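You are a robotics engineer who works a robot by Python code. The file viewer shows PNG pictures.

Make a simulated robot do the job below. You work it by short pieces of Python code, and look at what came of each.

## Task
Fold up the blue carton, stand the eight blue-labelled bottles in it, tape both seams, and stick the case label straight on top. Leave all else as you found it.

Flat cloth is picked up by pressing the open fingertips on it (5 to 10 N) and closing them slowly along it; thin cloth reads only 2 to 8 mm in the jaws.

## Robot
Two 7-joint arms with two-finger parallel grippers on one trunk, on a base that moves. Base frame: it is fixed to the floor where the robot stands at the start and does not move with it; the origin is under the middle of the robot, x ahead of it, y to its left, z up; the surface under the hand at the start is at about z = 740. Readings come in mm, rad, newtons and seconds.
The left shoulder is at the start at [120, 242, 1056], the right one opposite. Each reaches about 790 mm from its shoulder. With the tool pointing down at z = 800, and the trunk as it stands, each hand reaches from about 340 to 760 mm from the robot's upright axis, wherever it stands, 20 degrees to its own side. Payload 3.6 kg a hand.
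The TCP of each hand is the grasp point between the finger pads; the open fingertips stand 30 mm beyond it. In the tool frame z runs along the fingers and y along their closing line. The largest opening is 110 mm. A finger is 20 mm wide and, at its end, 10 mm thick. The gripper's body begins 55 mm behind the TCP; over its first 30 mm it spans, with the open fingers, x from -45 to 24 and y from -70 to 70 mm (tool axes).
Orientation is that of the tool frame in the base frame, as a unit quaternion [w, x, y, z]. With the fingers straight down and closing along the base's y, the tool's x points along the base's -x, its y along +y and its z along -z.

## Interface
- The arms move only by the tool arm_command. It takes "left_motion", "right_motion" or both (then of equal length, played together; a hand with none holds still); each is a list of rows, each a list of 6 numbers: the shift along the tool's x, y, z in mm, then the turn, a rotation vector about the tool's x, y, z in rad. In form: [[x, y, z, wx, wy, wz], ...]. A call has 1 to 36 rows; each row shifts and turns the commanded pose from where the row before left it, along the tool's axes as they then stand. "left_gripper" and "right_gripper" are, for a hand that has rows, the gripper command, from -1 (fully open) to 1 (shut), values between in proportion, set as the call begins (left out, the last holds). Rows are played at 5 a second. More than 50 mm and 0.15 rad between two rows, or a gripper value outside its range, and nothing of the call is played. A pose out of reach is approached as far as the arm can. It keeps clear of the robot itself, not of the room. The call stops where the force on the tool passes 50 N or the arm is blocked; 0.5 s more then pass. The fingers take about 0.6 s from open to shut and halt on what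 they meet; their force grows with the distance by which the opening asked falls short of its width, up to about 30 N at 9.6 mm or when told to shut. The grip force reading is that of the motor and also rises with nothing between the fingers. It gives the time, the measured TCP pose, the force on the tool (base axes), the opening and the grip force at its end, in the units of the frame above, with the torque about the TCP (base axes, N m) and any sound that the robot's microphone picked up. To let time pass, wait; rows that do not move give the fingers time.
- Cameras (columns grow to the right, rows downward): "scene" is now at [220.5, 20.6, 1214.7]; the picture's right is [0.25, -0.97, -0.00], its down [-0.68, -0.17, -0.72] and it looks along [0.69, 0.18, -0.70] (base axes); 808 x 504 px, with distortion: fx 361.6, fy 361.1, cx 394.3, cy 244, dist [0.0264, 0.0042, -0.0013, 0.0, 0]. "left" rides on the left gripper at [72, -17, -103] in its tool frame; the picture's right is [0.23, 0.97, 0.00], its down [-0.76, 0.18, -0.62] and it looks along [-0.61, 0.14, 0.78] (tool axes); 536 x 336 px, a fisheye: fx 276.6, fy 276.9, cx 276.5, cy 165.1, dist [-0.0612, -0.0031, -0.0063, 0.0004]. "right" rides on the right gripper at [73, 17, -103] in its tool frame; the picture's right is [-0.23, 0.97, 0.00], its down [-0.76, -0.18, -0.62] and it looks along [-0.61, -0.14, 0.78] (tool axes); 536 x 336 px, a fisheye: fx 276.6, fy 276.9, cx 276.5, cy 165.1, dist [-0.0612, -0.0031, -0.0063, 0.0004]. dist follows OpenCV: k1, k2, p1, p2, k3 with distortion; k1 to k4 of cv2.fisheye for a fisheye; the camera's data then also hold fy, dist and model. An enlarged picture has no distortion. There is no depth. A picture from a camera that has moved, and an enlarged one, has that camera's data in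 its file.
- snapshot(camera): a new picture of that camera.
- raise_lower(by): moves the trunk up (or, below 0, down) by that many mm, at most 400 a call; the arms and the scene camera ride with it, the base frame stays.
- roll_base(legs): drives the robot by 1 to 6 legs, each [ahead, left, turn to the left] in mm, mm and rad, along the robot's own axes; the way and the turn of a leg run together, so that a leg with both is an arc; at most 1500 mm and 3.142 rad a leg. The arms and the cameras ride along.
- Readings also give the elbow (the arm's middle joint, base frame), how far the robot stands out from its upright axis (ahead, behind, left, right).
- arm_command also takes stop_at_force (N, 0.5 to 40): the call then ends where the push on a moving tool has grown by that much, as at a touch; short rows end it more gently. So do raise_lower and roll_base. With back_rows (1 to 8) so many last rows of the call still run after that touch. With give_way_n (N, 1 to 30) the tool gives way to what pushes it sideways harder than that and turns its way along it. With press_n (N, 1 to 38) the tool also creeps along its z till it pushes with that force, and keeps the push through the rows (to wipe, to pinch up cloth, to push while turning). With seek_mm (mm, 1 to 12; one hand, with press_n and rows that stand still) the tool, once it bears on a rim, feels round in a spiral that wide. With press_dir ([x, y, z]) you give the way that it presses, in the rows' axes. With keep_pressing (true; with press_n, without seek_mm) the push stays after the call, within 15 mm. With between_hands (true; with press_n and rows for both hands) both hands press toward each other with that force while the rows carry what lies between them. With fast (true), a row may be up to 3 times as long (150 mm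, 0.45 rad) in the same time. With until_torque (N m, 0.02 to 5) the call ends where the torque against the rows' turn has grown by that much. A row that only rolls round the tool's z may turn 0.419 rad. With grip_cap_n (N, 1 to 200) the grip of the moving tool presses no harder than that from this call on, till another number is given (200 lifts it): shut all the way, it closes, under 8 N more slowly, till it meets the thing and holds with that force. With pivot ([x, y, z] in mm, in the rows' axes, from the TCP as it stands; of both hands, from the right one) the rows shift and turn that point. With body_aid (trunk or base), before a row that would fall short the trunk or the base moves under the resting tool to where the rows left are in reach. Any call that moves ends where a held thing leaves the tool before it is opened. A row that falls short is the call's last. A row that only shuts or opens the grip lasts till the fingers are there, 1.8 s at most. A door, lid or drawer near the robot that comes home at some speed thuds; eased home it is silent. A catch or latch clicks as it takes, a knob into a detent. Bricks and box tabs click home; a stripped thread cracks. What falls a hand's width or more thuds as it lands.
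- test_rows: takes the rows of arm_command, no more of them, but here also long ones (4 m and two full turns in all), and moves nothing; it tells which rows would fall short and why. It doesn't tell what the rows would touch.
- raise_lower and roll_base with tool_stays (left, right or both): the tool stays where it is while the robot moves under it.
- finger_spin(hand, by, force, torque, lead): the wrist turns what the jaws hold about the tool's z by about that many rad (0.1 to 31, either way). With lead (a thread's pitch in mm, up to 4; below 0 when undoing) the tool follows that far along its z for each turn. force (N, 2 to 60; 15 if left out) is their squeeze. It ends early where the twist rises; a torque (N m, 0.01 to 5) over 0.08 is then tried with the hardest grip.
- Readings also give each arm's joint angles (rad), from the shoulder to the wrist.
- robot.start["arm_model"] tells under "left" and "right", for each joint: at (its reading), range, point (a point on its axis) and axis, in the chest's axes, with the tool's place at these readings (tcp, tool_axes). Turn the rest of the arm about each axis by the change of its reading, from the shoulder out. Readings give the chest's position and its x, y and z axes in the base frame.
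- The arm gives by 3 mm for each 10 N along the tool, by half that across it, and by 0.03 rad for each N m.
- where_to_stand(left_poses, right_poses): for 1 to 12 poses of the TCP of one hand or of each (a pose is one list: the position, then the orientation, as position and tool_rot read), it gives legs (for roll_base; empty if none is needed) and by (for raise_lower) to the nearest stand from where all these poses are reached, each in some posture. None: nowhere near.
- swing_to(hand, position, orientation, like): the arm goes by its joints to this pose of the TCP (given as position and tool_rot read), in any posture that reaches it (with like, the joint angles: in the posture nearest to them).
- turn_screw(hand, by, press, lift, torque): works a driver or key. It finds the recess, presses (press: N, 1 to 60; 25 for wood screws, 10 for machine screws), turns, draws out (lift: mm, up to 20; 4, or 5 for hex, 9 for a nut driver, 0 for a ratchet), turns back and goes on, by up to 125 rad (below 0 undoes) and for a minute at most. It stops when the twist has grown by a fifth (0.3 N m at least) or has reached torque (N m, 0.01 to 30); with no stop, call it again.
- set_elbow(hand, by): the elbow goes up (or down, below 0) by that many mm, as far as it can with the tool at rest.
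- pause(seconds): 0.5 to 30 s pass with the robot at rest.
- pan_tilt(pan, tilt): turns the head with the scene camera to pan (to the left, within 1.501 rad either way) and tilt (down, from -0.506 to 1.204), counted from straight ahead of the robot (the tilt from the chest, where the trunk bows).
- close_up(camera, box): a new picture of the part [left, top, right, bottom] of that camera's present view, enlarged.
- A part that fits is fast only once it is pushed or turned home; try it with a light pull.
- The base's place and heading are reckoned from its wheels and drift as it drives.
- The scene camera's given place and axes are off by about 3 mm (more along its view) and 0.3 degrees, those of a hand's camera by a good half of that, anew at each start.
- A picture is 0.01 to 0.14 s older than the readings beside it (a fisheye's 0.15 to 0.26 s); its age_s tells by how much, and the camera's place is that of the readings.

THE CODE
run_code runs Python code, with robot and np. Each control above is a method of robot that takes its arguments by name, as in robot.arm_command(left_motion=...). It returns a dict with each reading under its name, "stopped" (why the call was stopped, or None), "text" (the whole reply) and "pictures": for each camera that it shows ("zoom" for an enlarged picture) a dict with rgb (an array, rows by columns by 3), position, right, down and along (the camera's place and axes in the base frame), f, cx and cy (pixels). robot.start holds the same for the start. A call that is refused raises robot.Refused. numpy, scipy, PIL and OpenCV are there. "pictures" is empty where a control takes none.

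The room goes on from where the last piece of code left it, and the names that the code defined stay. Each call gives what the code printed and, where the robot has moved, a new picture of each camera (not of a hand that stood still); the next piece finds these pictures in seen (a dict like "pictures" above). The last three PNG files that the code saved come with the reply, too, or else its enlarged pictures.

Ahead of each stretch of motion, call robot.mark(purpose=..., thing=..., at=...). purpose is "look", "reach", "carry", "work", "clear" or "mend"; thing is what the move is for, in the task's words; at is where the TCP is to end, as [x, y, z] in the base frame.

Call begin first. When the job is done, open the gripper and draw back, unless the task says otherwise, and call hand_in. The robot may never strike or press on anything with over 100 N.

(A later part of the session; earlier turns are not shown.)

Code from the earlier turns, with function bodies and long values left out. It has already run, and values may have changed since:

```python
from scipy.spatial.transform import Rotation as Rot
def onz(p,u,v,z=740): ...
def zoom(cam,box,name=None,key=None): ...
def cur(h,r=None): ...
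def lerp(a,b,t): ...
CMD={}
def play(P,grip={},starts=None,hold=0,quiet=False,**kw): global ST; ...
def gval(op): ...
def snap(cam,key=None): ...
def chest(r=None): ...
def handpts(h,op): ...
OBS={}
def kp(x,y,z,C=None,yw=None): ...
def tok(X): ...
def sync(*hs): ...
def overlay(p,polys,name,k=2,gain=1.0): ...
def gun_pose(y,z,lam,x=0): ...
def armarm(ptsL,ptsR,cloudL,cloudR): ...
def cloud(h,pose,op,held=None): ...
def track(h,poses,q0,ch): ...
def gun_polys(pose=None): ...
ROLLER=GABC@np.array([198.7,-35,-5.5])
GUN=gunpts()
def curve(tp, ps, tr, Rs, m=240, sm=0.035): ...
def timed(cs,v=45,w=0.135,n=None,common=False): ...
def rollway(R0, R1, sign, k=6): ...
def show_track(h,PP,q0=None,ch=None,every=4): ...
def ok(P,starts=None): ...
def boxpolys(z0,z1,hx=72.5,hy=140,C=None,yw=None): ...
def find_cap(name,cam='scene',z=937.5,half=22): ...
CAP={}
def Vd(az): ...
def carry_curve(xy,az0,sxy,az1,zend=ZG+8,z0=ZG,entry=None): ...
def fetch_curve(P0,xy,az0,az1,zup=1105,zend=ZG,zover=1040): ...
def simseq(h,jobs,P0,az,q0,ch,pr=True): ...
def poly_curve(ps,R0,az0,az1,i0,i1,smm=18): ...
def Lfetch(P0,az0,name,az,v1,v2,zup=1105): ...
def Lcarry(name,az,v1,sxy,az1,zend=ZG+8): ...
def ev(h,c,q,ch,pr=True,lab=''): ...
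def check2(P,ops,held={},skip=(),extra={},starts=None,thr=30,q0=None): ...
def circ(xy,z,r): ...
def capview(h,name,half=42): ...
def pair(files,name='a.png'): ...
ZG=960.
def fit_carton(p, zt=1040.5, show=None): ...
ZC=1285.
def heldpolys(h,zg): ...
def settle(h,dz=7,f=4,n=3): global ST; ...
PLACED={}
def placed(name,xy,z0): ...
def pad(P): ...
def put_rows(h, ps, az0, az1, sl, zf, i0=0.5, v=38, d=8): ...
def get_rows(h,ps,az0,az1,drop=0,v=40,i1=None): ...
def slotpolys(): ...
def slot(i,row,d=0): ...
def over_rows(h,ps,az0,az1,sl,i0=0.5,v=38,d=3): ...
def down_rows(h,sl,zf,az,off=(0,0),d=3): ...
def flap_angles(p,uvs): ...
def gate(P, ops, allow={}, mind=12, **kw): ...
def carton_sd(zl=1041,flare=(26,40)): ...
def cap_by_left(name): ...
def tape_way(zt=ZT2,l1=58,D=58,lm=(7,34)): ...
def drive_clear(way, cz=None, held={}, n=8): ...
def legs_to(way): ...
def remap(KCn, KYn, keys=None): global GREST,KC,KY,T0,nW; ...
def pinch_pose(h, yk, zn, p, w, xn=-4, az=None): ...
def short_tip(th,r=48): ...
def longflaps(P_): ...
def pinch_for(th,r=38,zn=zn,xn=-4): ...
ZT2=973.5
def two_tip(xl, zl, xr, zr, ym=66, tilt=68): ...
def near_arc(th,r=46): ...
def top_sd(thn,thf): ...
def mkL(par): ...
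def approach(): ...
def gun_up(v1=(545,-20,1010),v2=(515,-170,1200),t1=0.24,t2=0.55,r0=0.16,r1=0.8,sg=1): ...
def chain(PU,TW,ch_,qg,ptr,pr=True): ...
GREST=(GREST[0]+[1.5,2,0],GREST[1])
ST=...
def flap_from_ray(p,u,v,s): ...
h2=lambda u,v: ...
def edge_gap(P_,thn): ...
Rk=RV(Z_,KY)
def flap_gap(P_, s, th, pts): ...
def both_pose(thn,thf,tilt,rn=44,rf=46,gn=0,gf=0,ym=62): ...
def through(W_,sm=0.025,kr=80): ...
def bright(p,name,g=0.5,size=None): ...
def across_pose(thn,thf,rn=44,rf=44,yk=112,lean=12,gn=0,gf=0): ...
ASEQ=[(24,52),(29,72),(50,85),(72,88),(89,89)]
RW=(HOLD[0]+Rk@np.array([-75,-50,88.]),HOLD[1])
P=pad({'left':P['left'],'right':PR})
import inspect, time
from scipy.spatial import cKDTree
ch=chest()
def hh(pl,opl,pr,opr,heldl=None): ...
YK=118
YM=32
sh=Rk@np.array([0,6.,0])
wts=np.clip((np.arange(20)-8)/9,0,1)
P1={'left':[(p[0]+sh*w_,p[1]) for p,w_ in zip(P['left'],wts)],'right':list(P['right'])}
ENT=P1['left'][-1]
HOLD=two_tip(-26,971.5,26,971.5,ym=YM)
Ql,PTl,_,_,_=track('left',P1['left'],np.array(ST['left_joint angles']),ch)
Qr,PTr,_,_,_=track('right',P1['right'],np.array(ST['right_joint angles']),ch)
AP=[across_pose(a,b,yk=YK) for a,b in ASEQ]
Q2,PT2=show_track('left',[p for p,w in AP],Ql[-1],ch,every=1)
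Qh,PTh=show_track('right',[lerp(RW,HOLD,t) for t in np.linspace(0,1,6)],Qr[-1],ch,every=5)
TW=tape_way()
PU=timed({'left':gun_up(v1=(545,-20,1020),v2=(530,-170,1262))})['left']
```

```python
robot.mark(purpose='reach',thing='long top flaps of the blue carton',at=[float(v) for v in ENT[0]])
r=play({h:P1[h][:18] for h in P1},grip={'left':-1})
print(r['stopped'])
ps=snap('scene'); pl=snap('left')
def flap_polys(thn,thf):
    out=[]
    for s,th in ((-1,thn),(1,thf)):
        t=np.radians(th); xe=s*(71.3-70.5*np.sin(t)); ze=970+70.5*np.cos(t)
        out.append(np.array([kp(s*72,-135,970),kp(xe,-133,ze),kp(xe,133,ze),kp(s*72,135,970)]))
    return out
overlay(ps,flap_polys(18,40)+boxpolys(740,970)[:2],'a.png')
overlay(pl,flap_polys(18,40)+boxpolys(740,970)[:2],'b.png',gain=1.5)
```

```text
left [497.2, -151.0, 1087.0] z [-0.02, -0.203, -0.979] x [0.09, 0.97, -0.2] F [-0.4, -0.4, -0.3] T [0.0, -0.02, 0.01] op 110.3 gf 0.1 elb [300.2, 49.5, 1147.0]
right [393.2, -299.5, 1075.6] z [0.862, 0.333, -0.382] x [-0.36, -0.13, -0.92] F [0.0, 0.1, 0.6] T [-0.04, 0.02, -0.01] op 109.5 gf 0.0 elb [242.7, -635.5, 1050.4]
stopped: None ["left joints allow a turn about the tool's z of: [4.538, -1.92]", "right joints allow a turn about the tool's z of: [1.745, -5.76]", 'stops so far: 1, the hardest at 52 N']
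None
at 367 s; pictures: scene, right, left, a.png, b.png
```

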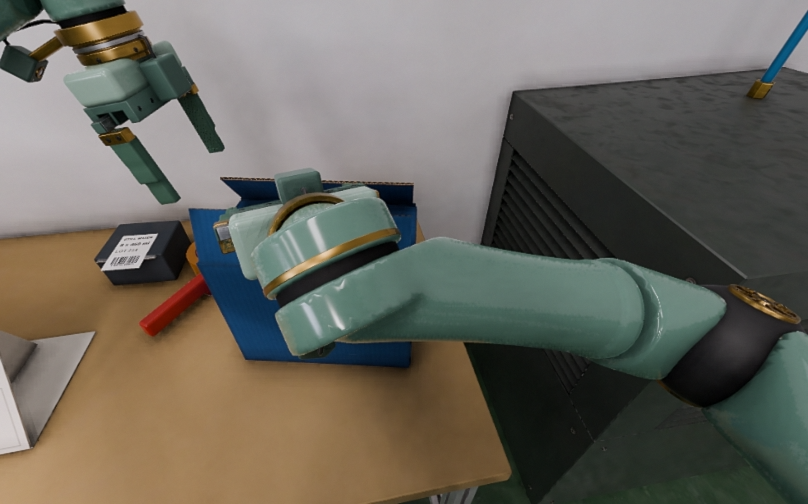

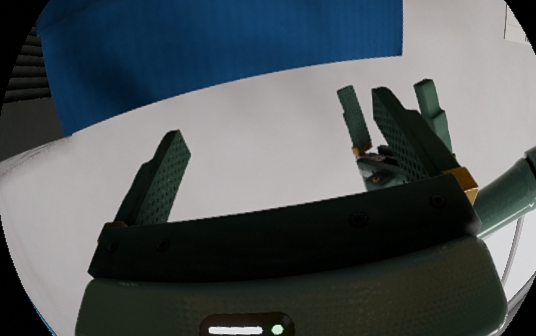

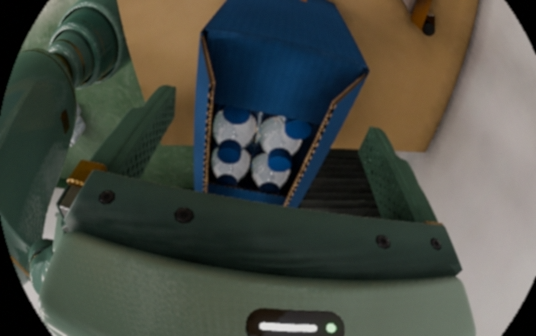

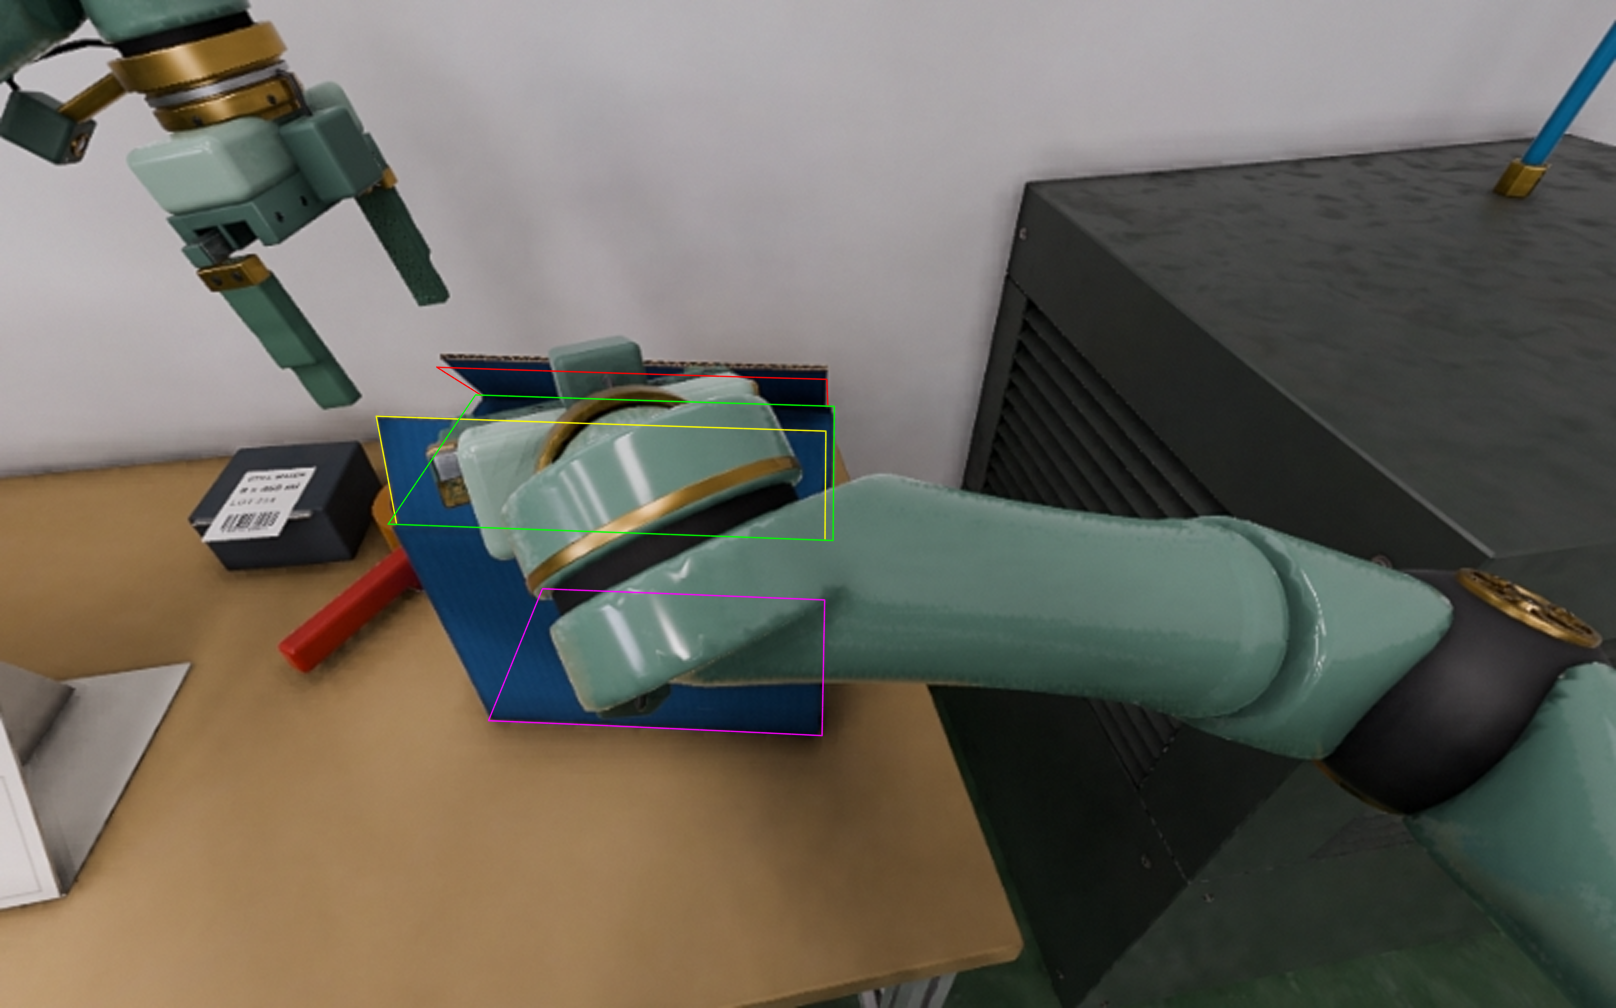

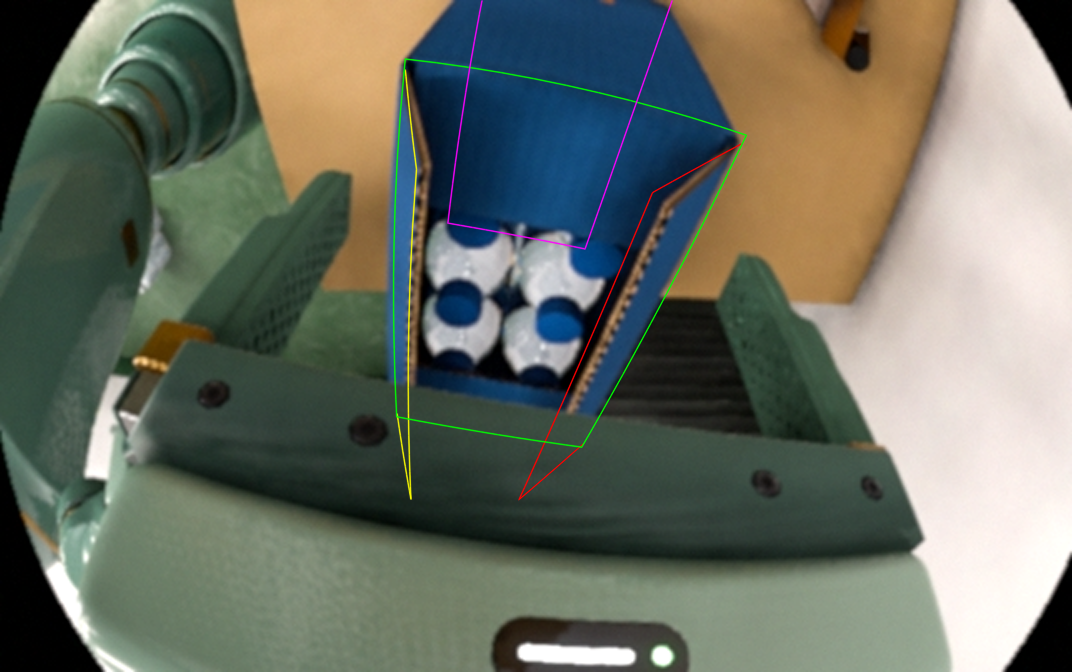

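```python
z=zoom('left',[185,70,365,215],None,'in_top')
print(z['rgb'].shape)
overlay(z,flap_polys(20,34)+boxpolys(740,970)[:1],'a.png',k=2,gain=1.5)
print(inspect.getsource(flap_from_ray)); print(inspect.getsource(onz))
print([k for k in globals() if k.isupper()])
```

```text
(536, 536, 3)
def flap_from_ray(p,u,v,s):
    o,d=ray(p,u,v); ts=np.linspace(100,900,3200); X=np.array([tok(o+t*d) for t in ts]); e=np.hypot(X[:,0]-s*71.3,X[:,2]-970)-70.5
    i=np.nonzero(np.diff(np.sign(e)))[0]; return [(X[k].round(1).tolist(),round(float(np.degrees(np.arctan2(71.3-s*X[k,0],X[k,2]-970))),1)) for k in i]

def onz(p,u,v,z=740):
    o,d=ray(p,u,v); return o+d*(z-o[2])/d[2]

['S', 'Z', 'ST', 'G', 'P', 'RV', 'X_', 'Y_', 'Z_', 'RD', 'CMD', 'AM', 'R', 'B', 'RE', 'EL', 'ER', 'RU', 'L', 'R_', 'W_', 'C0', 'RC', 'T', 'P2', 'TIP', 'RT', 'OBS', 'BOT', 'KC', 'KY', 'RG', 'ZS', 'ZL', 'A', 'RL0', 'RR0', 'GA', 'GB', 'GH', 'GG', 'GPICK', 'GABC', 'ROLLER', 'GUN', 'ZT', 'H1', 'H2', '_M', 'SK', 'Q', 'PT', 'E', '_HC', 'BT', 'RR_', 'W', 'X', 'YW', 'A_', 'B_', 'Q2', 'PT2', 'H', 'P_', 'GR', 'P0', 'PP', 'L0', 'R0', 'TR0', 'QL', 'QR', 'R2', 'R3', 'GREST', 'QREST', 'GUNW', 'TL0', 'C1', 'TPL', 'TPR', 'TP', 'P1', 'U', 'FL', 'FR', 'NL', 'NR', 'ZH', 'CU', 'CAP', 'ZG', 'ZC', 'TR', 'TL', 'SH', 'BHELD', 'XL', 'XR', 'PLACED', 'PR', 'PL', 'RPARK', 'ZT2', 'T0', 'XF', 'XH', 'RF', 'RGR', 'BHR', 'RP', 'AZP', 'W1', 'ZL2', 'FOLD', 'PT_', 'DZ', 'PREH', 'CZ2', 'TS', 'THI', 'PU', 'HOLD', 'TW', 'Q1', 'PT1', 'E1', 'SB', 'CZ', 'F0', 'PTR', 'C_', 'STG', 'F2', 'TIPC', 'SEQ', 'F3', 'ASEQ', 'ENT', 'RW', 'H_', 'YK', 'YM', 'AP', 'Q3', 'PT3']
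at 367 s; pictures: a.png
```

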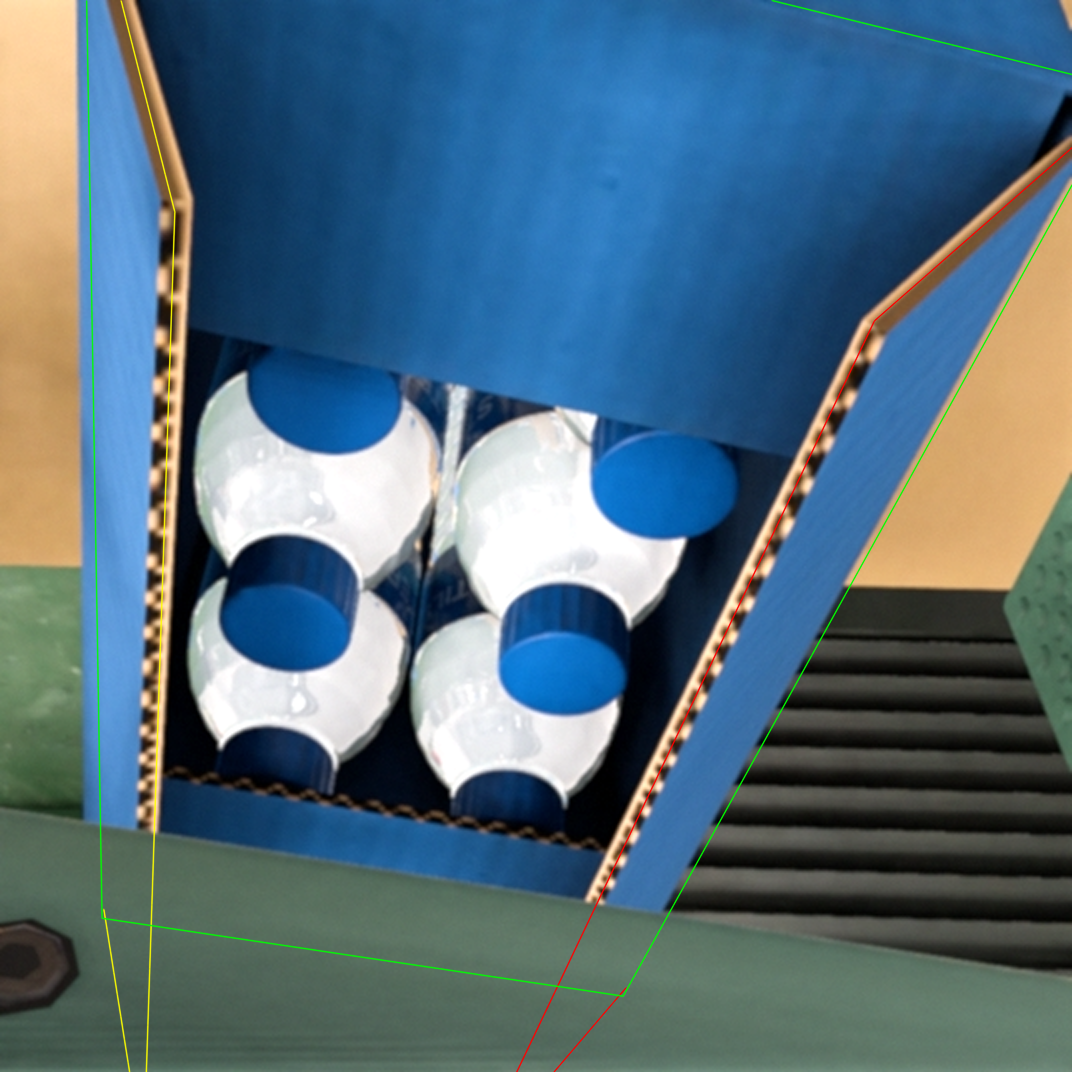

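```python
print(ZC,ZG,CAP if np.size(CAP)<40 else '', )
for uv in ((325,400),(665,485),(287,627),(562,672)):
    u,v=(np.array(uv)+0.5)/2-0.5
    print([tok(onz(z,u,v,zz)).round(1) for zz in (950,960)])
print(tok(z['position']))
print(PLACED if np.size(PLACED)<60 else '')
```

```text
1285.0 960.0 {'r3': ({'position': array([ 104.7, -264. , 1450.3]), 'right': array([ 0.37, -0.93, -0.  ]), 'down': array([-0.79, -0.31, -0.52]), 'along': array([ 0.49,  0.19, -0.85]), 'f': 4157.4, 'cx': -987.8, 'cy': -951.2, 'age_s': 0.019, 'rgb': array([[[ 81,  63,  41],
        [ 81,  63,  41],
        [ 79,  61,  40],
        ...,
        [110,  82,  53],
        [109,  82,  51],
        [109,  83,  52]],

       [[ 79,  62,  40],
        [ 80,  62,  40],
        [ 78,  60,  38],
        ...,
        [108,  82,  52],
        [109,  82,  52],
        [107,  81,  50]],

       [[ 76,  58,  37],
        [ 76,  59,  37],
        [ 76,  59,  37],
        ...,
        [106,  80,  49],
        [107,  80,  49],
        [107,  79,  49]],

       ...,

       [[124, 111,  96],
        [128, 114, 100],
        [141, 129, 118],
        ...,
        [108,  82,  50],
        [110,  84,  51],
        [110,  84,  51]],

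       [[113, 103,  92],
        [123, 111,  98],
        [140, 128, 117],
        ...,
        [108,  83,  50],
        [108,  82,  49],
        [108,  82,  50]],

       [[109, 101,  92],
        [122, 111,  99],
        [141, 129, 117],
        ...,
        [108,  83,  49],
        [108,  82,  50],
        [108,  82,  50]]], shape=(507, 808, 3), dtype=uint8)}, np.float64(425.80734859307), np.float64(252.3322813195575)), 'r2': ({'position': array([ 104.7, -264. , 1450.3]), 'right': array([ 0.37, -0.93, -0.  ]), 'down': array([-0.79, -0.31, -0.52]), 'along': array([ 0.49,  0.19, -0.85]), 'f': 4165.1, 'cx': -190.9, 'cy': -634.1, 'age_s': 0.019, 'rgb': array([[[ 91,  72,  46],
        [ 93,  73,  46],
        [ 93,  72,  47],
        ...,
        [  6,  32,  57],
        [  7,  31,  56],
        [  6,  30,  55]],

       [[ 90,  70,  45],
        [ 91,  70,  45],
        [ 92,  71,  47],
        ...,
        [  6,  31,  58],
        [  6,  30,  57],
        [  5,  29,  54]],

       [[ 89,  69,  44],
        [ 88,  67,  43],
        [ 89,  68,  44],
        ...,
        [  6,  31,  58],
        [  5,  30,  57],
        [  5,  30,  56]],

       ...,

       [[110,  85,  54],
        [111,  85,  55],
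        [110,  84,  55],
        ...,
        [ 77,  58,  36],
        [ 76,  58,  36],
        [ 75,  57,  36]],

       [[110,  85,  54],
        [110,  84,  54],
        [111,  85,  55],
        ...,
        [ 76,  57,  35],
        [ 77,  58,  37],
        [ 77,  57,  36]],

       [[112,  86,  56],
        [111,  86,  55],
        [109,  84,  54],
        ...,
        [ 77,  58,  36],
        [ 78,  58,  37],
        [ 79,  59,  37]]], shape=(507, 808, 3), dtype=uint8)}, np.float64(453.1346305341106), np.float64(260.8939459587207)), 'r1': ({'position': array([ 104.7, -264. , 1450.3]), 'right': array([ 0.37, -0.93, -0.  ]), 'down': array([-0.79, -0.31, -0.52]), 'along': array([ 0.49,  0.19, -0.85]), 'f': 4165.1, 'cx': 913.3, 'cy': -622.8, 'age_s': 0.019, 'rgb': array([[[ 77,  58,  35],
        [ 77,  59,  37],
        [ 76,  59,  37],
        ...,
        [122,  94,  62],
        [123,  94,  63],
        [124,  94,  64]],

       [[ 77,  58,  36],
        [ 75,  57,  35],
        [ 76,  58,  37],
        ...,
        [123,  95,  63],
        [123,  95,  63],
        [123,  94,  62]],

       [[ 77,  58,  37],
        [ 76,  57,  36],
        [ 75,  56,  35],
        ...,
        [123,  95,  62],
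        [123,  95,  63],
        [123,  94,  62]],

       ...,

       [[104, 125, 118],
        [104, 125, 118],
        [103, 123, 118],
        ...,
        [ 80,  60,  38],
        [ 81,  61,  39],
        [ 81,  60,  38]],

       [[103, 124, 117],
        [103, 124, 118],
        [103, 123, 118],
        ...,
        [ 79,  59,  38],
        [ 80,  60,  38],
        [ 80,  60,  37]],

       [[101, 121, 116],
        [102, 123, 118],
        [101, 121, 117],
        ...,
        [ 78,  59,  39],
        [ 79,  59,  38],
        [ 80,  60,  37]]], shape=(507, 808, 3), dtype=uint8)}, np.float64(446.3810585635807), np.float64(252.0964505077943)), 'c': ({'position': array([ 104.7, -264. , 1450.3]), 'right': array([ 0.37, -0.93, -0.  ]), 'down': array([-0.79, -0.31, -0.52]), 'along': array([ 0.49,  0.19, -0.85]), 'f': 4152.9, 'cx': 1808.8, 'cy': -34.2, 'age_s': 0.019, 'rgb': array([[[181, 176, 173],
        [181, 176, 173],
        [182, 176, 172],
        ...,
        [135, 105,  68],
        [134, 104,  67],
        [136, 105,  68]],

       [[182, 177, 174],
        [182, 177, 174],
        [182, 176, 174],
        ...,
        [135, 105,  68],
        [134, 104,  68],
        [134, 104,  68]],

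       [[181, 176, 173],
        [180, 174, 172],
        [180, 175, 172],
        ...,
        [136, 105,  70],
        [134, 103,  68],
        [133, 104,  68]],

       ...,

       [[117, 136, 131],
        [117, 137, 132],
        [119, 139, 134],
        ...,
        [116, 102,  89],
        [139, 128, 119],
        [162, 155, 152]],

       [[117, 137, 132],
        [118, 137, 132],
        [118, 138, 133],
        ...,
        [117, 102,  88],
        [141, 127, 117],
        [160, 150, 145]],

       [[116, 137, 131],
        [117, 136, 131],
        [119, 138, 134],
        ...,
        [118, 102,  88],
        [141, 126, 114],
        [160, 149, 141]]], shape=(507, 808, 3), dtype=uint8)}, np.float64(438.8875999913754), np.float64(250.51689342159167)), 'l1': ({'position': array([ 104.7, -264. , 1450.3]), 'right': array([ 0.37, -0.93, -0.  ]), 'down': array([-0.79, -0.31, -0.52]), 'along': array([ 0.49,  0.19, -0.85]), 'f': 4188.5, 'cx': 2837.8, 'cy': -116.8, 'age_s': 0.019, 'rgb': array([[[200, 193, 190],
        [199, 192, 189],
        [199, 193, 190],
        ...,
        [ 37,  71, 109],
        [ 35,  68, 107],
        [ 36,  69, 109]],

       [[198, 192, 189],
        [199, 193, 190],
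        [199, 192, 190],
        ...,
        [ 38,  72, 110],
        [ 37,  70, 108],
        [ 36,  69, 108]],

       [[199, 193, 191],
        [200, 194, 191],
        [198, 192, 189],
        ...,
        [ 37,  70, 108],
        [ 37,  70, 108],
        [ 37,  71, 108]],

       ...,

       [[171, 140, 104],
        [169, 138, 103],
        [169, 139, 103],
        ...,
        [ 91, 119, 109],
        [ 90, 118, 109],
        [ 91, 119, 109]],

       [[172, 141, 105],
        [171, 141, 105],
        [172, 142, 105],
        ...,
        [ 90, 118, 108],
        [ 90, 119, 109],
        [ 89, 118, 107]],

       [[171, 140, 104],
        [171, 140, 104],
        [172, 141, 105],
        ...,
        [ 90, 118, 108],
        [ 90, 119, 109],
        [ 89, 119, 108]]], shape=(507, 808, 3), dtype=uint8)}, np.float64(427.9814656075585), np.float64(245.3871459321485))}
[array([-33.4,  36.9, 950. ]), array([-32.8,  45.6, 960. ])]
[array([ 35.7,  32.5, 950. ]), array([ 33.1,  41.4, 960. ])]
[array([-34.9, -31.2, 950. ]), array([-34.3, -19.5, 960. ])]
[array([ 28.8, -29.8, 950. ]), array([ 26.5, -18.2, 960. ])]
[ -21.79  230.47 1173.8 ]
{'r3': array([ 446.88, -392.9 ]), 'c': array([ 517.88, -195.1 ]), 'r2': array([ 447.25, -326.3 ]), 'r1': array([ 453.23, -257.04]), 'l1': array([ 516.3 , -262.99]), 'l2': array([ 450.61, -190.32]), 'far': array([ 510.78, -397.06]), 'l3': array([ 515.68, -328.35])}
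at 367 s; pictures: none, as the robot has not moved
```

```python
sync()
robot.mark(purpose='work',thing='long top flaps of the blue carton',at=[float(v) for v in AP[-1][0][0]])
Pa={'left':[P1['left'][18],lerp(P1['left'][18],ENT,0.7),ENT]}
if ok(Pa):
    r=play(Pa)
    for (p,w),ang in list(zip(AP,ASEQ))[:3]:
        st={'left':CMD['left']}; Pb={'left':[lerp(st['left'],p,t) for t in (0.5,1)]}
        if np.linalg.norm(ST['left_force'])>22 or ST['stopped']: break
        r=play(Pb,starts=st,grip={'left':gval(w)},quiet=True)
        print(ang,tok(np.array(r['left_position'])).round(1),r['left_force'],r['left_torque'],r['left_opening'],r['left_finger_force'],r['stopped'])
ps=snap('scene'); pl=snap('left')
overlay(pl,flap_polys(50,85)+boxpolys(740,970)[:1],'b.png',gain=1.5)
```

```text
TEST: every row is in reach
left [496.6, -164.1, 1042.6] z [-0.023, -0.203, -0.979] x [0.1, 0.97, -0.2] F [-0.4, -0.7, -0.7] T [0.03, 0.02, 0.02] op 110.3 gf 0.1 elb [298.2, 50.3, 1120.8]
right [393.3, -299.7, 1075.6] z [0.862, 0.333, -0.382] x [-0.36, -0.13, -0.92] F [0.1, -0.8, 1.1] T [0.01, -0.01, 0.03] op 109.5 gf 0.1 elb [242.7, -635.5, 1050.4]
stopped: None ["left joints allow a turn about the tool's z of: [4.712, -1.745]", 'stops so far: 1, the hardest at 52 N']
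(24, 52) [  -2.4  124.5 1037.8] [0.1, 0.1, 5.1] [-0.01, -0.14, 0.01] 93.3 0.2 None
(29, 72) [  -1.2  125.3 1031.7] [-1.5, -2.3, 6.3] [-0.03, -0.09, -0.01] 85.0 0.1 None
(50, 85) [   2.5  124.3 1022.5] [-5.2, 2.1, 15.1] [0.14, 0.21, 0.0] 69.7 0.0 None
at 370 s; pictures: scene, left, b.png
```

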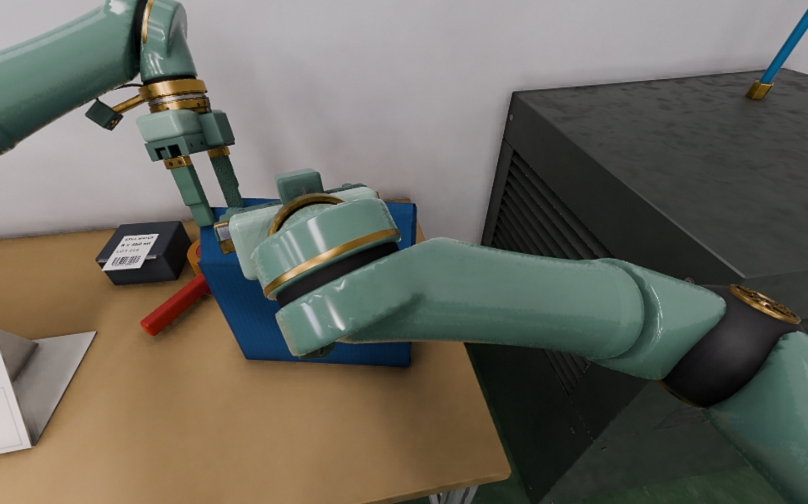

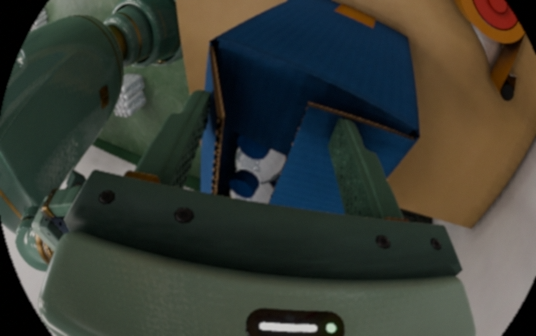

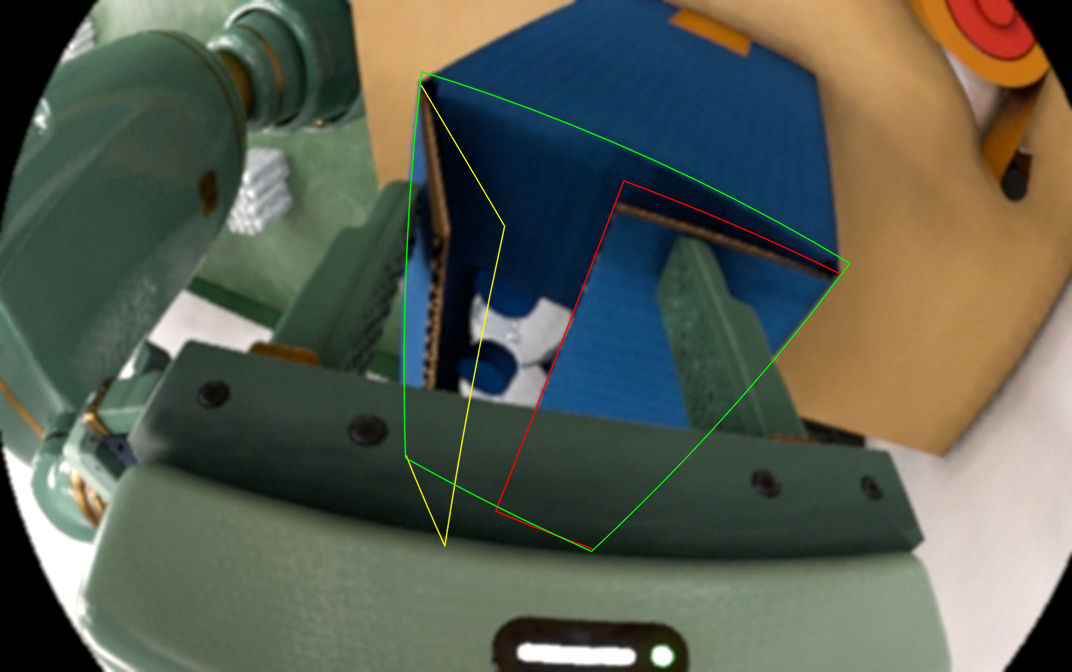

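```python
z=zoom('left',[180,20,440,230],None,'pinch1')
def tipspolys(h='left'):
    p,R=cur(h); o=ST[h+'_opening']/2; out=[]
    for s in (-1,1):
        out.append(np.array([p+R@np.array(v,float) for v in ([-10,s*o,30],[10,s*o,30],[10,s*(o+10),30],[-10,s*(o+10),30],[-10,s*o,30])]))
    return out
overlay(z,flap_polys(35,72)+boxpolys(740,970)[:1]+tipspolys(),'a.png',k=2,gain=1.7)
for t in tipspolys(): print(np.array([tok(x) for x in t[:4]]).round(1))
print(flap_from_ray(pl,441/2,235/2,-1),flap_from_ray(pl,618/2,205/2,1))
```

```text
[[ -39.6  108.2 1009. ]
 [ -41.1  127.7 1005. ]
 [ -50.5  127.7 1008.5]
 [ -49.   108.2 1012.5]]
[[ 25.8 108.  985. ]
 [ 24.3 127.6 981. ]
 [ 33.7 127.5 977.5]
 [ 35.2 108.  981.5]]
[([-28.1, 131.9, 1025.8], 37.7), ([-91.5, 6.3, 902.6], -163.3)] [([3.7, 133.9, 990.1], 73.4), ([1.2, 115.2, 963.3], 95.4)]
at 370 s; pictures: a.png
```

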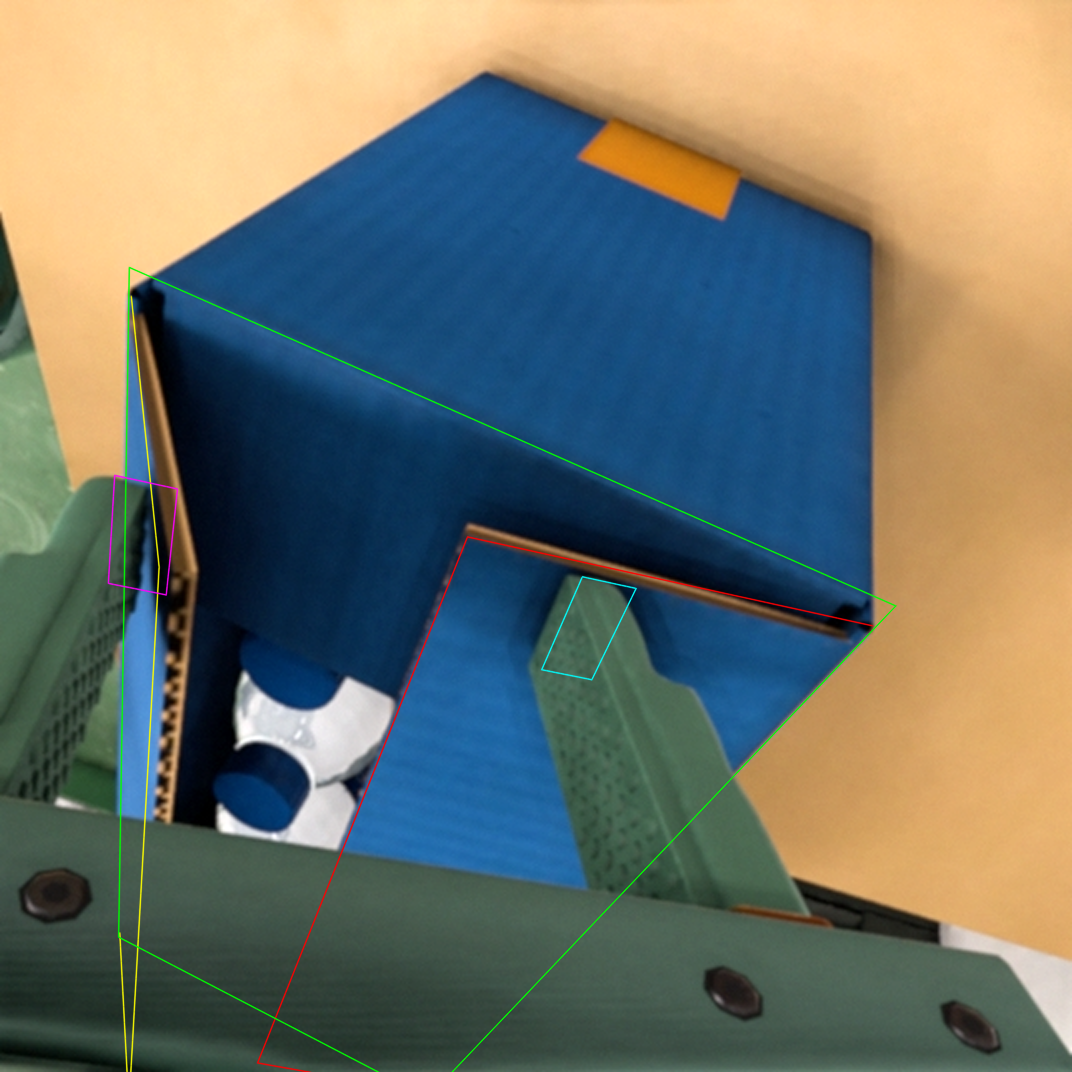

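```python
seq=[((68,87),3),((89,89),6)]
for ang,ex in seq:
    p,w=across_pose(*ang,yk=YK-1); p=(p[0]+ex*p[1][:,2],p[1])
    st={'left':CMD['left']}; Pb={'left':[lerp(st['left'],p,t) for t in (0.35,0.7,1)]}
    if np.linalg.norm(ST['left_force'])>26 or not ok(Pb,st): print('halt'); break
    r=play(Pb,starts=st,grip={'left':gval(w)},quiet=True)
    print(ang,tok(p[0]).round(1),tok(np.array(r['left_position'])).round(1),r['left_force'],r['left_torque'],r['left_opening'],r['left_finger_force'],r['stopped'])
for t in tipspolys(): print(np.array([tok(x) for x in t[:4]]).round(1))
z=zoom('left',[170,20,430,230],None,'pinch2')
overlay(z,flap_polys(88,88)+boxpolys(740,970)[:1]+tipspolys(),'a.png',k=2,gain=1.7)
```

```text
TEST: every row is in reach
(68, 87) [   4.4  122.6 1008.2] [   2.4  124.2 1014.6] [-6.4, 4.8, 16.4] [0.25, 0.31, 0.0] 59.6 0.1 None
TEST: every row is in reach
(89, 89) [  0.  122.  997.4] [   0.7  122.7 1005.3] [-2.7, -0.6, 16.5] [0.09, 0.1, 0.03] 53.9 0.1 None
[[-26.2 106.9 977.9]
 [-26.2 126.5 973.8]
 [-36.2 126.5 973.8]
 [-36.2 107.  977.9]]
[[ 27.7 106.7 978. ]
 [ 27.7 126.3 974. ]
 [ 37.7 126.3 974. ]
 [ 37.7 106.7 978.1]]
at 372 s; pictures: scene, left, a.png
```

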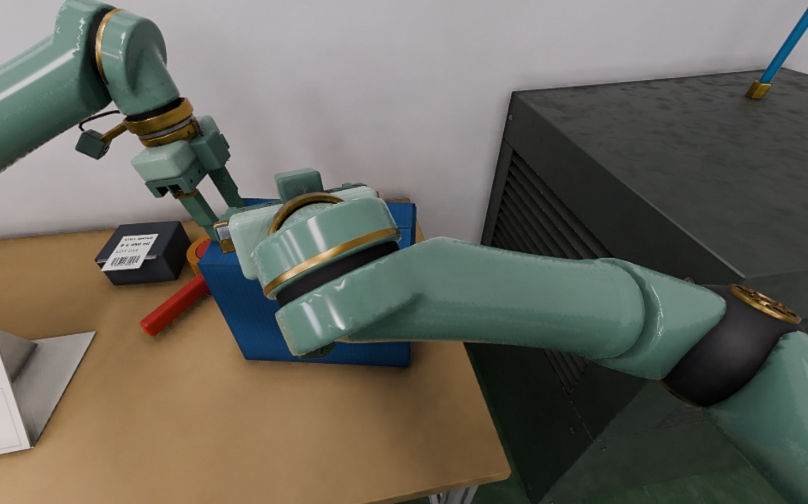

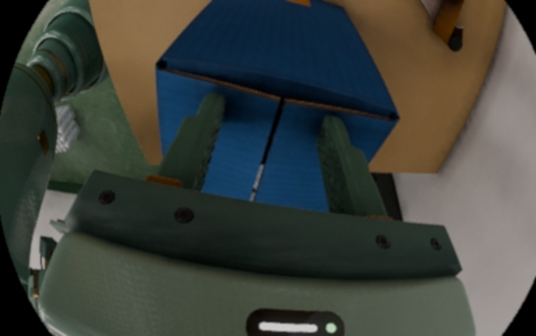

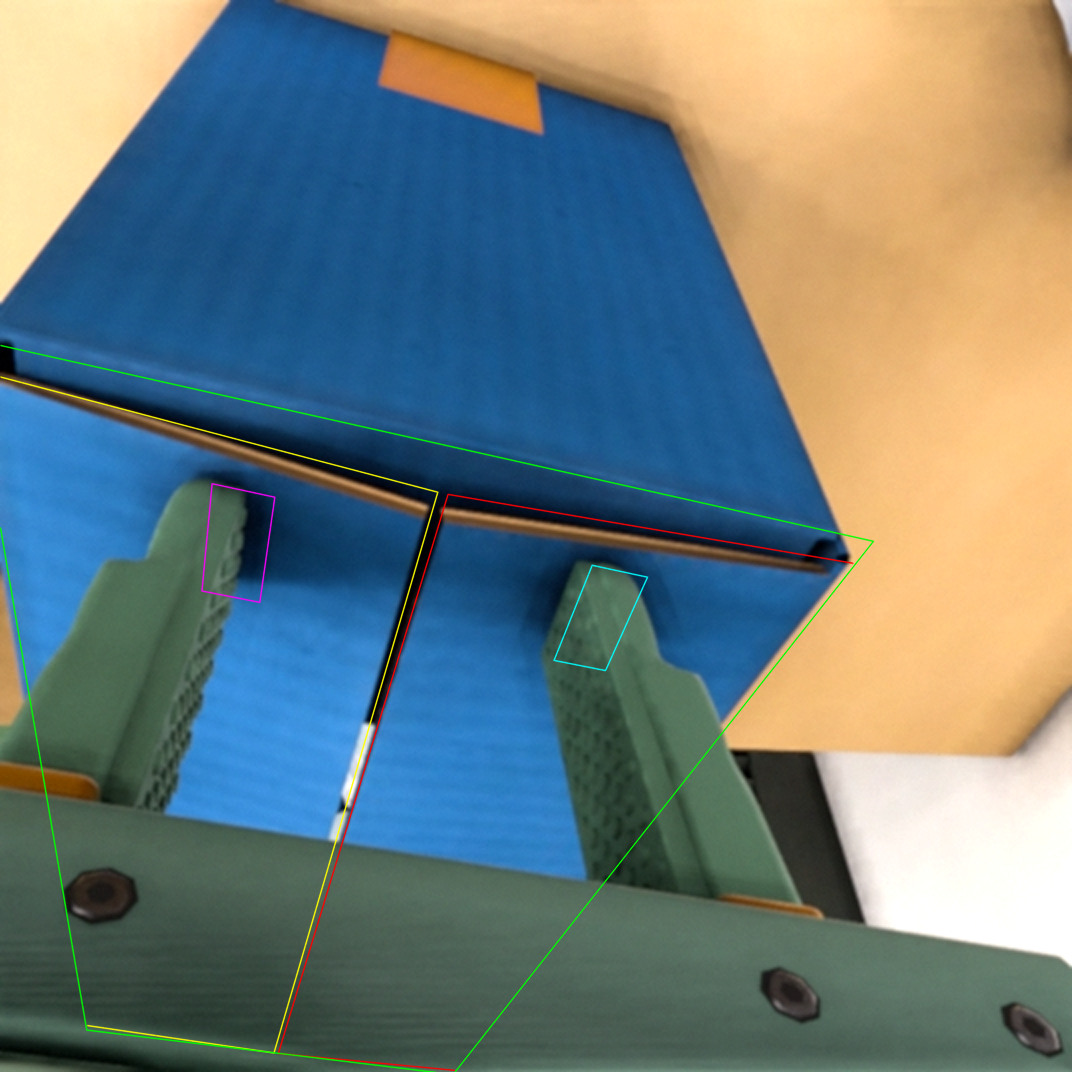

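```python
sync('right')
c0=cur('right'); HD=(HOLD[0]-[0,0,4],HOLD[1])
mid=(HOLD[0]+np.array([-8,-4,38]),HOLD[1])
Pr=timed({'right':curve([0,0.62,1],[c0[0],mid[0],HD[0]],[0,0.6,1],[c0[1],HOLD[1],HOLD[1]],sm=0.07)},v=26)
for p in Pr['right']: print(tok(p[0]).round(1))
print(hh(cur('left'),54,Pr['right'][-1],110))
g=gate(Pr,{'right':110,'left':54},allow={'top':-9},skip=('carton',),extra={'top':top_sd(87,87)})
print(g)
```

```text
[ -87.6  -15.3 1070.1]
[ -73.5   -7.6 1060.2]
[ -56.     2.1 1047.7]
[ -38.6   11.8 1035. ]
[ -27.4   18.1 1015.9]
[-23.9  20.2 997.5]
[-22.   21.4 987.1]
[(15, 'fing', 'fing'), (61, 'body', 'body'), (68, 'body', 'fing')]
right 7 rows E0 mg0.25 dq0.10 [ 1.44 -0.15 -1.47  1.54  0.55 -1.37  1.62]
arm-arm 21 6 [(('right', 'hand', 'top'), (-3.4, 6))]
TEST: every row is in reach
True
at 372 s; pictures: scene
```

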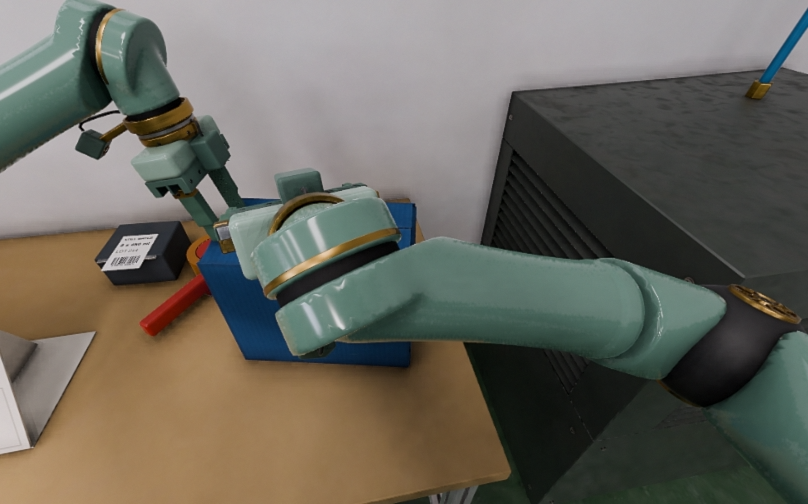

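```python
robot.mark(purpose='work',thing='hold the long top flaps of the blue carton down',at=[float(v) for v in HD[0]])
r=play(Pr)
for t in tipspolys('right'): print(np.array([tok(x) for x in t[:4]]).round(1))
print(tok(cur('right')[0]),tok(HD[0]))
pl=snap('left'); pr=snap('right')
```

```text
left [501.8, -166.4, 1002.8] z [-0.018, -0.205, -0.979] x [0.09, 0.97, -0.21] F [0.2, -0.1, 8.8] T [0.04, -0.02, 0.04] op 53.8 gf 0.1 elb [293.1, 52.4, 1100.8]
right [469.3, -266.4, 991.0] z [0.871, 0.327, -0.366] x [-0.34, -0.13, -0.93] F [-0.8, -0.6, 6.7] T [0.07, -0.14, 0.03] op 109.5 gf 0.5 elb [235.9, -604.7, 1032.9]
stopped: None ["right joints allow a turn about the tool's z of: [1.745, -5.411]", 'stops so far: 1, the hardest at 52 N']
[[ 30.3 -15.5 989.4]
 [ 23.7 -18.6 970.8]
 [ 28.1 -27.7 970.8]
 [ 34.7 -24.5 989.4]]
[[-17.1  83.3 989.2]
 [-23.6  80.1 970.6]
 [-28.   89.1 970.6]
 [-21.4  92.3 989.2]]
[-21.83  20.24 991.  ] [-22.03  21.41 987.08]
at 374 s; pictures: scene, right, left
```

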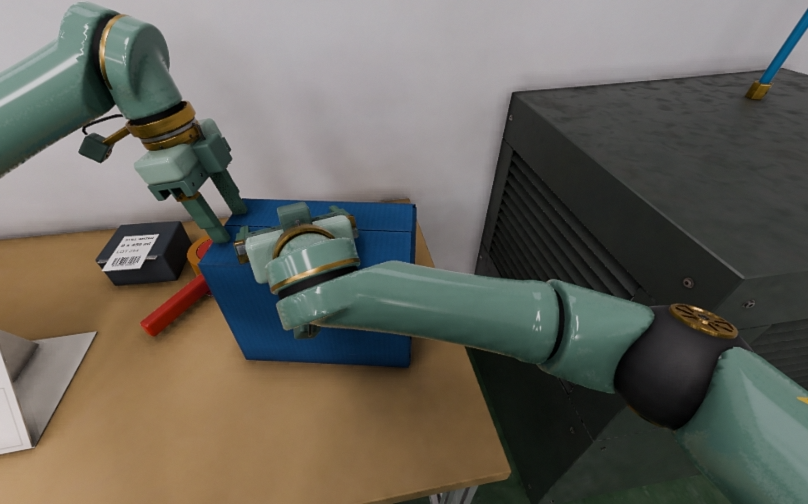

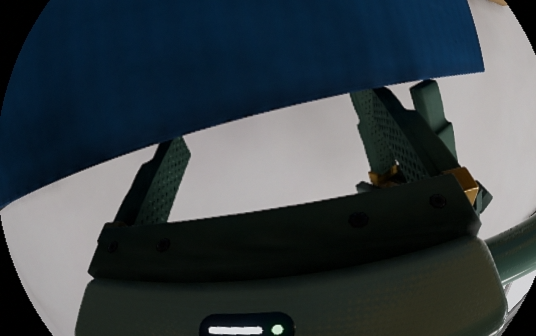

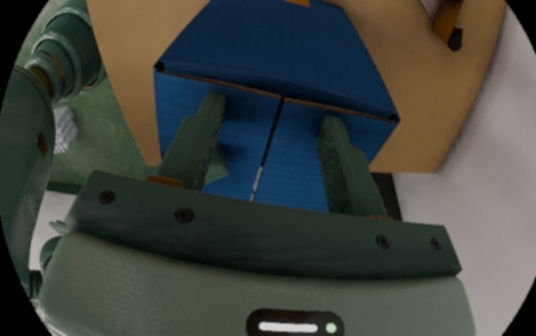

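```python
c0=cur('left')
zg=GREST[1][:,2]
pre=(GREST[0]-22*zg,GREST[1])
Rs=rollway(c0[1],GREST[1],-1) if False else None
ps_=[c0[0],c0[0]+np.array([2,10,30]),kp(6,215,1030),kp(14,262,950),GREST[0]-75*zg+np.array([10,-5,15]),pre[0]]
Rs=[c0[1],c0[1]]+[P1['left'][i][1] for i in (14,11,8,5)]+[GREST[1],GREST[1]]
cl=curve([0,0.1,0.36,0.6,0.86,1],ps_,[0,0.05,0.2,0.36,0.52,0.68,0.86,1],Rs,sm=0.03)
PL=timed({'left':cl})['left']; N=len(PL)
cr=CMD['right']
PRr=[(cr[0]-np.array([0,0,5.0*min(1,(i+1)/2)]),cr[1]) for i in range(N)]
Pm={'left':PL,'right':PRr}; stt={'left':c0,'right':cr}
for p in PL: print(tok(p[0]).round(0),p[1][:,1].round(2))
g=gate(Pm,{'left':56,'right':110},allow={'top':-12,'gun':-50},skip=('carton',),extra={'top':top_sd(90,90)},starts=stt); print(g)
f=top_sd(90,90); print([round(float(f(cloud('left',p,56)).min())) for p in PL])
```

```text
[   2.  129. 1019.] [ 0.99 -0.13  0.01]
[   3.  136. 1029.] [ 0.97 -0.22  0.04]
[   3.  149. 1032.] [ 0.94 -0.33  0.07]
[   4.  164. 1032.] [ 0.89 -0.44  0.09]
[   5.  180. 1031.] [ 0.83 -0.55  0.11]
[   5.  196. 1031.] [ 0.75 -0.65  0.12]
[   6.  212. 1027.] [ 0.67 -0.73  0.13]
[   8.  224. 1015.] [ 0.57 -0.81  0.13]
[  9. 234. 998.] [ 0.47 -0.87  0.13]
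[ 11. 244. 980.] [ 0.36 -0.93  0.12]
[ 13. 254. 963.] [ 0.24 -0.96  0.12]
[ 14. 263. 945.] [ 0.12 -0.99  0.11]
[ 15. 268. 926.] [ 0.   -0.99  0.1 ]
[ 16. 274. 907.] [-0.12 -0.99  0.09]
[ 16. 278. 889.] [-0.24 -0.97  0.06]
[ 17. 283. 871.] [-0.35 -0.94  0.04]
[ 21. 287. 844.] [-0.46 -0.89  0.  ]
[ 30. 283. 811.] [-0.47 -0.88 -0.  ]
[ 36. 281. 793.] [-0.47 -0.88 -0.  ]
left 19 rows E0 mg0.49 dq0.17 [ 1.15  1.32 -1.39  1.51 -1.79  0.6  -0.25]
right 19 rows E0 mg0.25 dq0.01 [ 1.43 -0.15 -1.48  1.54  0.53 -1.36  1.62]
arm-arm 27 0 [(('right', 'hand', 'top'), (-8.4, 18)), (('left', 'hand', 'gun'), (13.7, 18)), (('left', 'hand', 'top'), (14.4, 0))]
TEST: every row is in reach
True
[14, 26, 30, 33, 38, 43, 50, 52, 57, 63, 64, 61, 65, 75, 80, 86, 92, 89, 87]
at 374 s; pictures: scene
```

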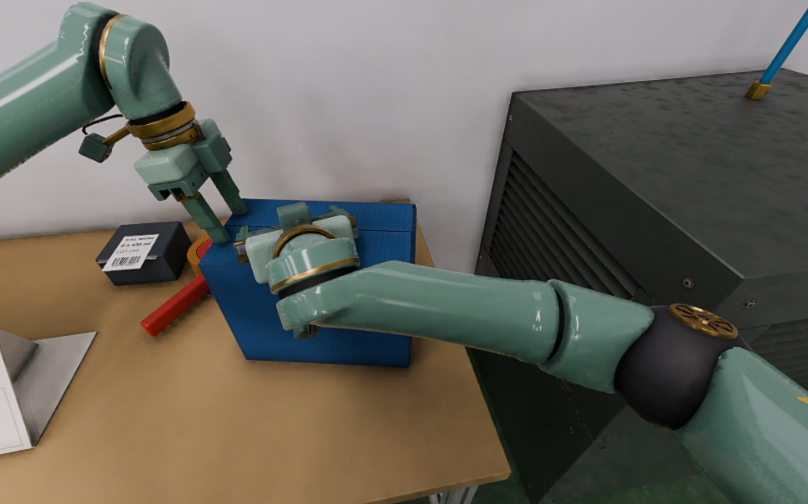

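```python
stt={'left':(CMD['left'][0]+[0,0,1.5],CMD['left'][1]),'right':cr}
robot.mark(purpose='reach',thing='tape gun',at=[float(v) for v in GREST[0]])
if ok(Pm,stt):
    r=play(Pm,starts=stt,grip={'left':gval(56)})
print(cur('left')[0]-pre[0], np.degrees(Rot.from_matrix(cur('left')[1].T@pre[1]).as_rotvec()))
for t in tipspolys('right'): print(np.array([tok(x) for x in t[1:3]]).round(1))
pl=snap('left'); overlay(pl,gun_polys(GREST),'a.png',gain=1.3)
```

```text
TEST: every row is in reach
left [551.6, -11.4, 791.7] z [0.515, -0.277, -0.811] x [0.71, -0.38, 0.58] F [0.3, 0.1, -0.5] T [-0.02, 0.03, 0.0] op 55.6 gf 0.0 elb [201.4, 122.6, 1067.8]
right [470.2, -265.3, 989.2] z [0.874, 0.33, -0.356] x [-0.33, -0.13, -0.93] F [-0.1, 0.2, 12.9] T [0.16, -0.28, 0.01] op 109.5 gf 0.2 elb [234.5, -609.4, 1027.9]
stopped: None ["left joints allow a turn about the tool's z of: [2.618, -3.316]", "right joints allow a turn about the tool's z of: [1.745, -5.411]", 'stops so far: 1, the hardest at 52 N']
[ 1.76  0.71 -1.28] [ 0.14 -0.16 -0.13]
[[ 24.8 -17.2 969.2]
 [ 29.2 -26.2 969.2]]
[[-22.8  81.4 969.2]
 [-27.2  90.4 969.2]]
at 378 s; pictures: scene, left, a.png
```

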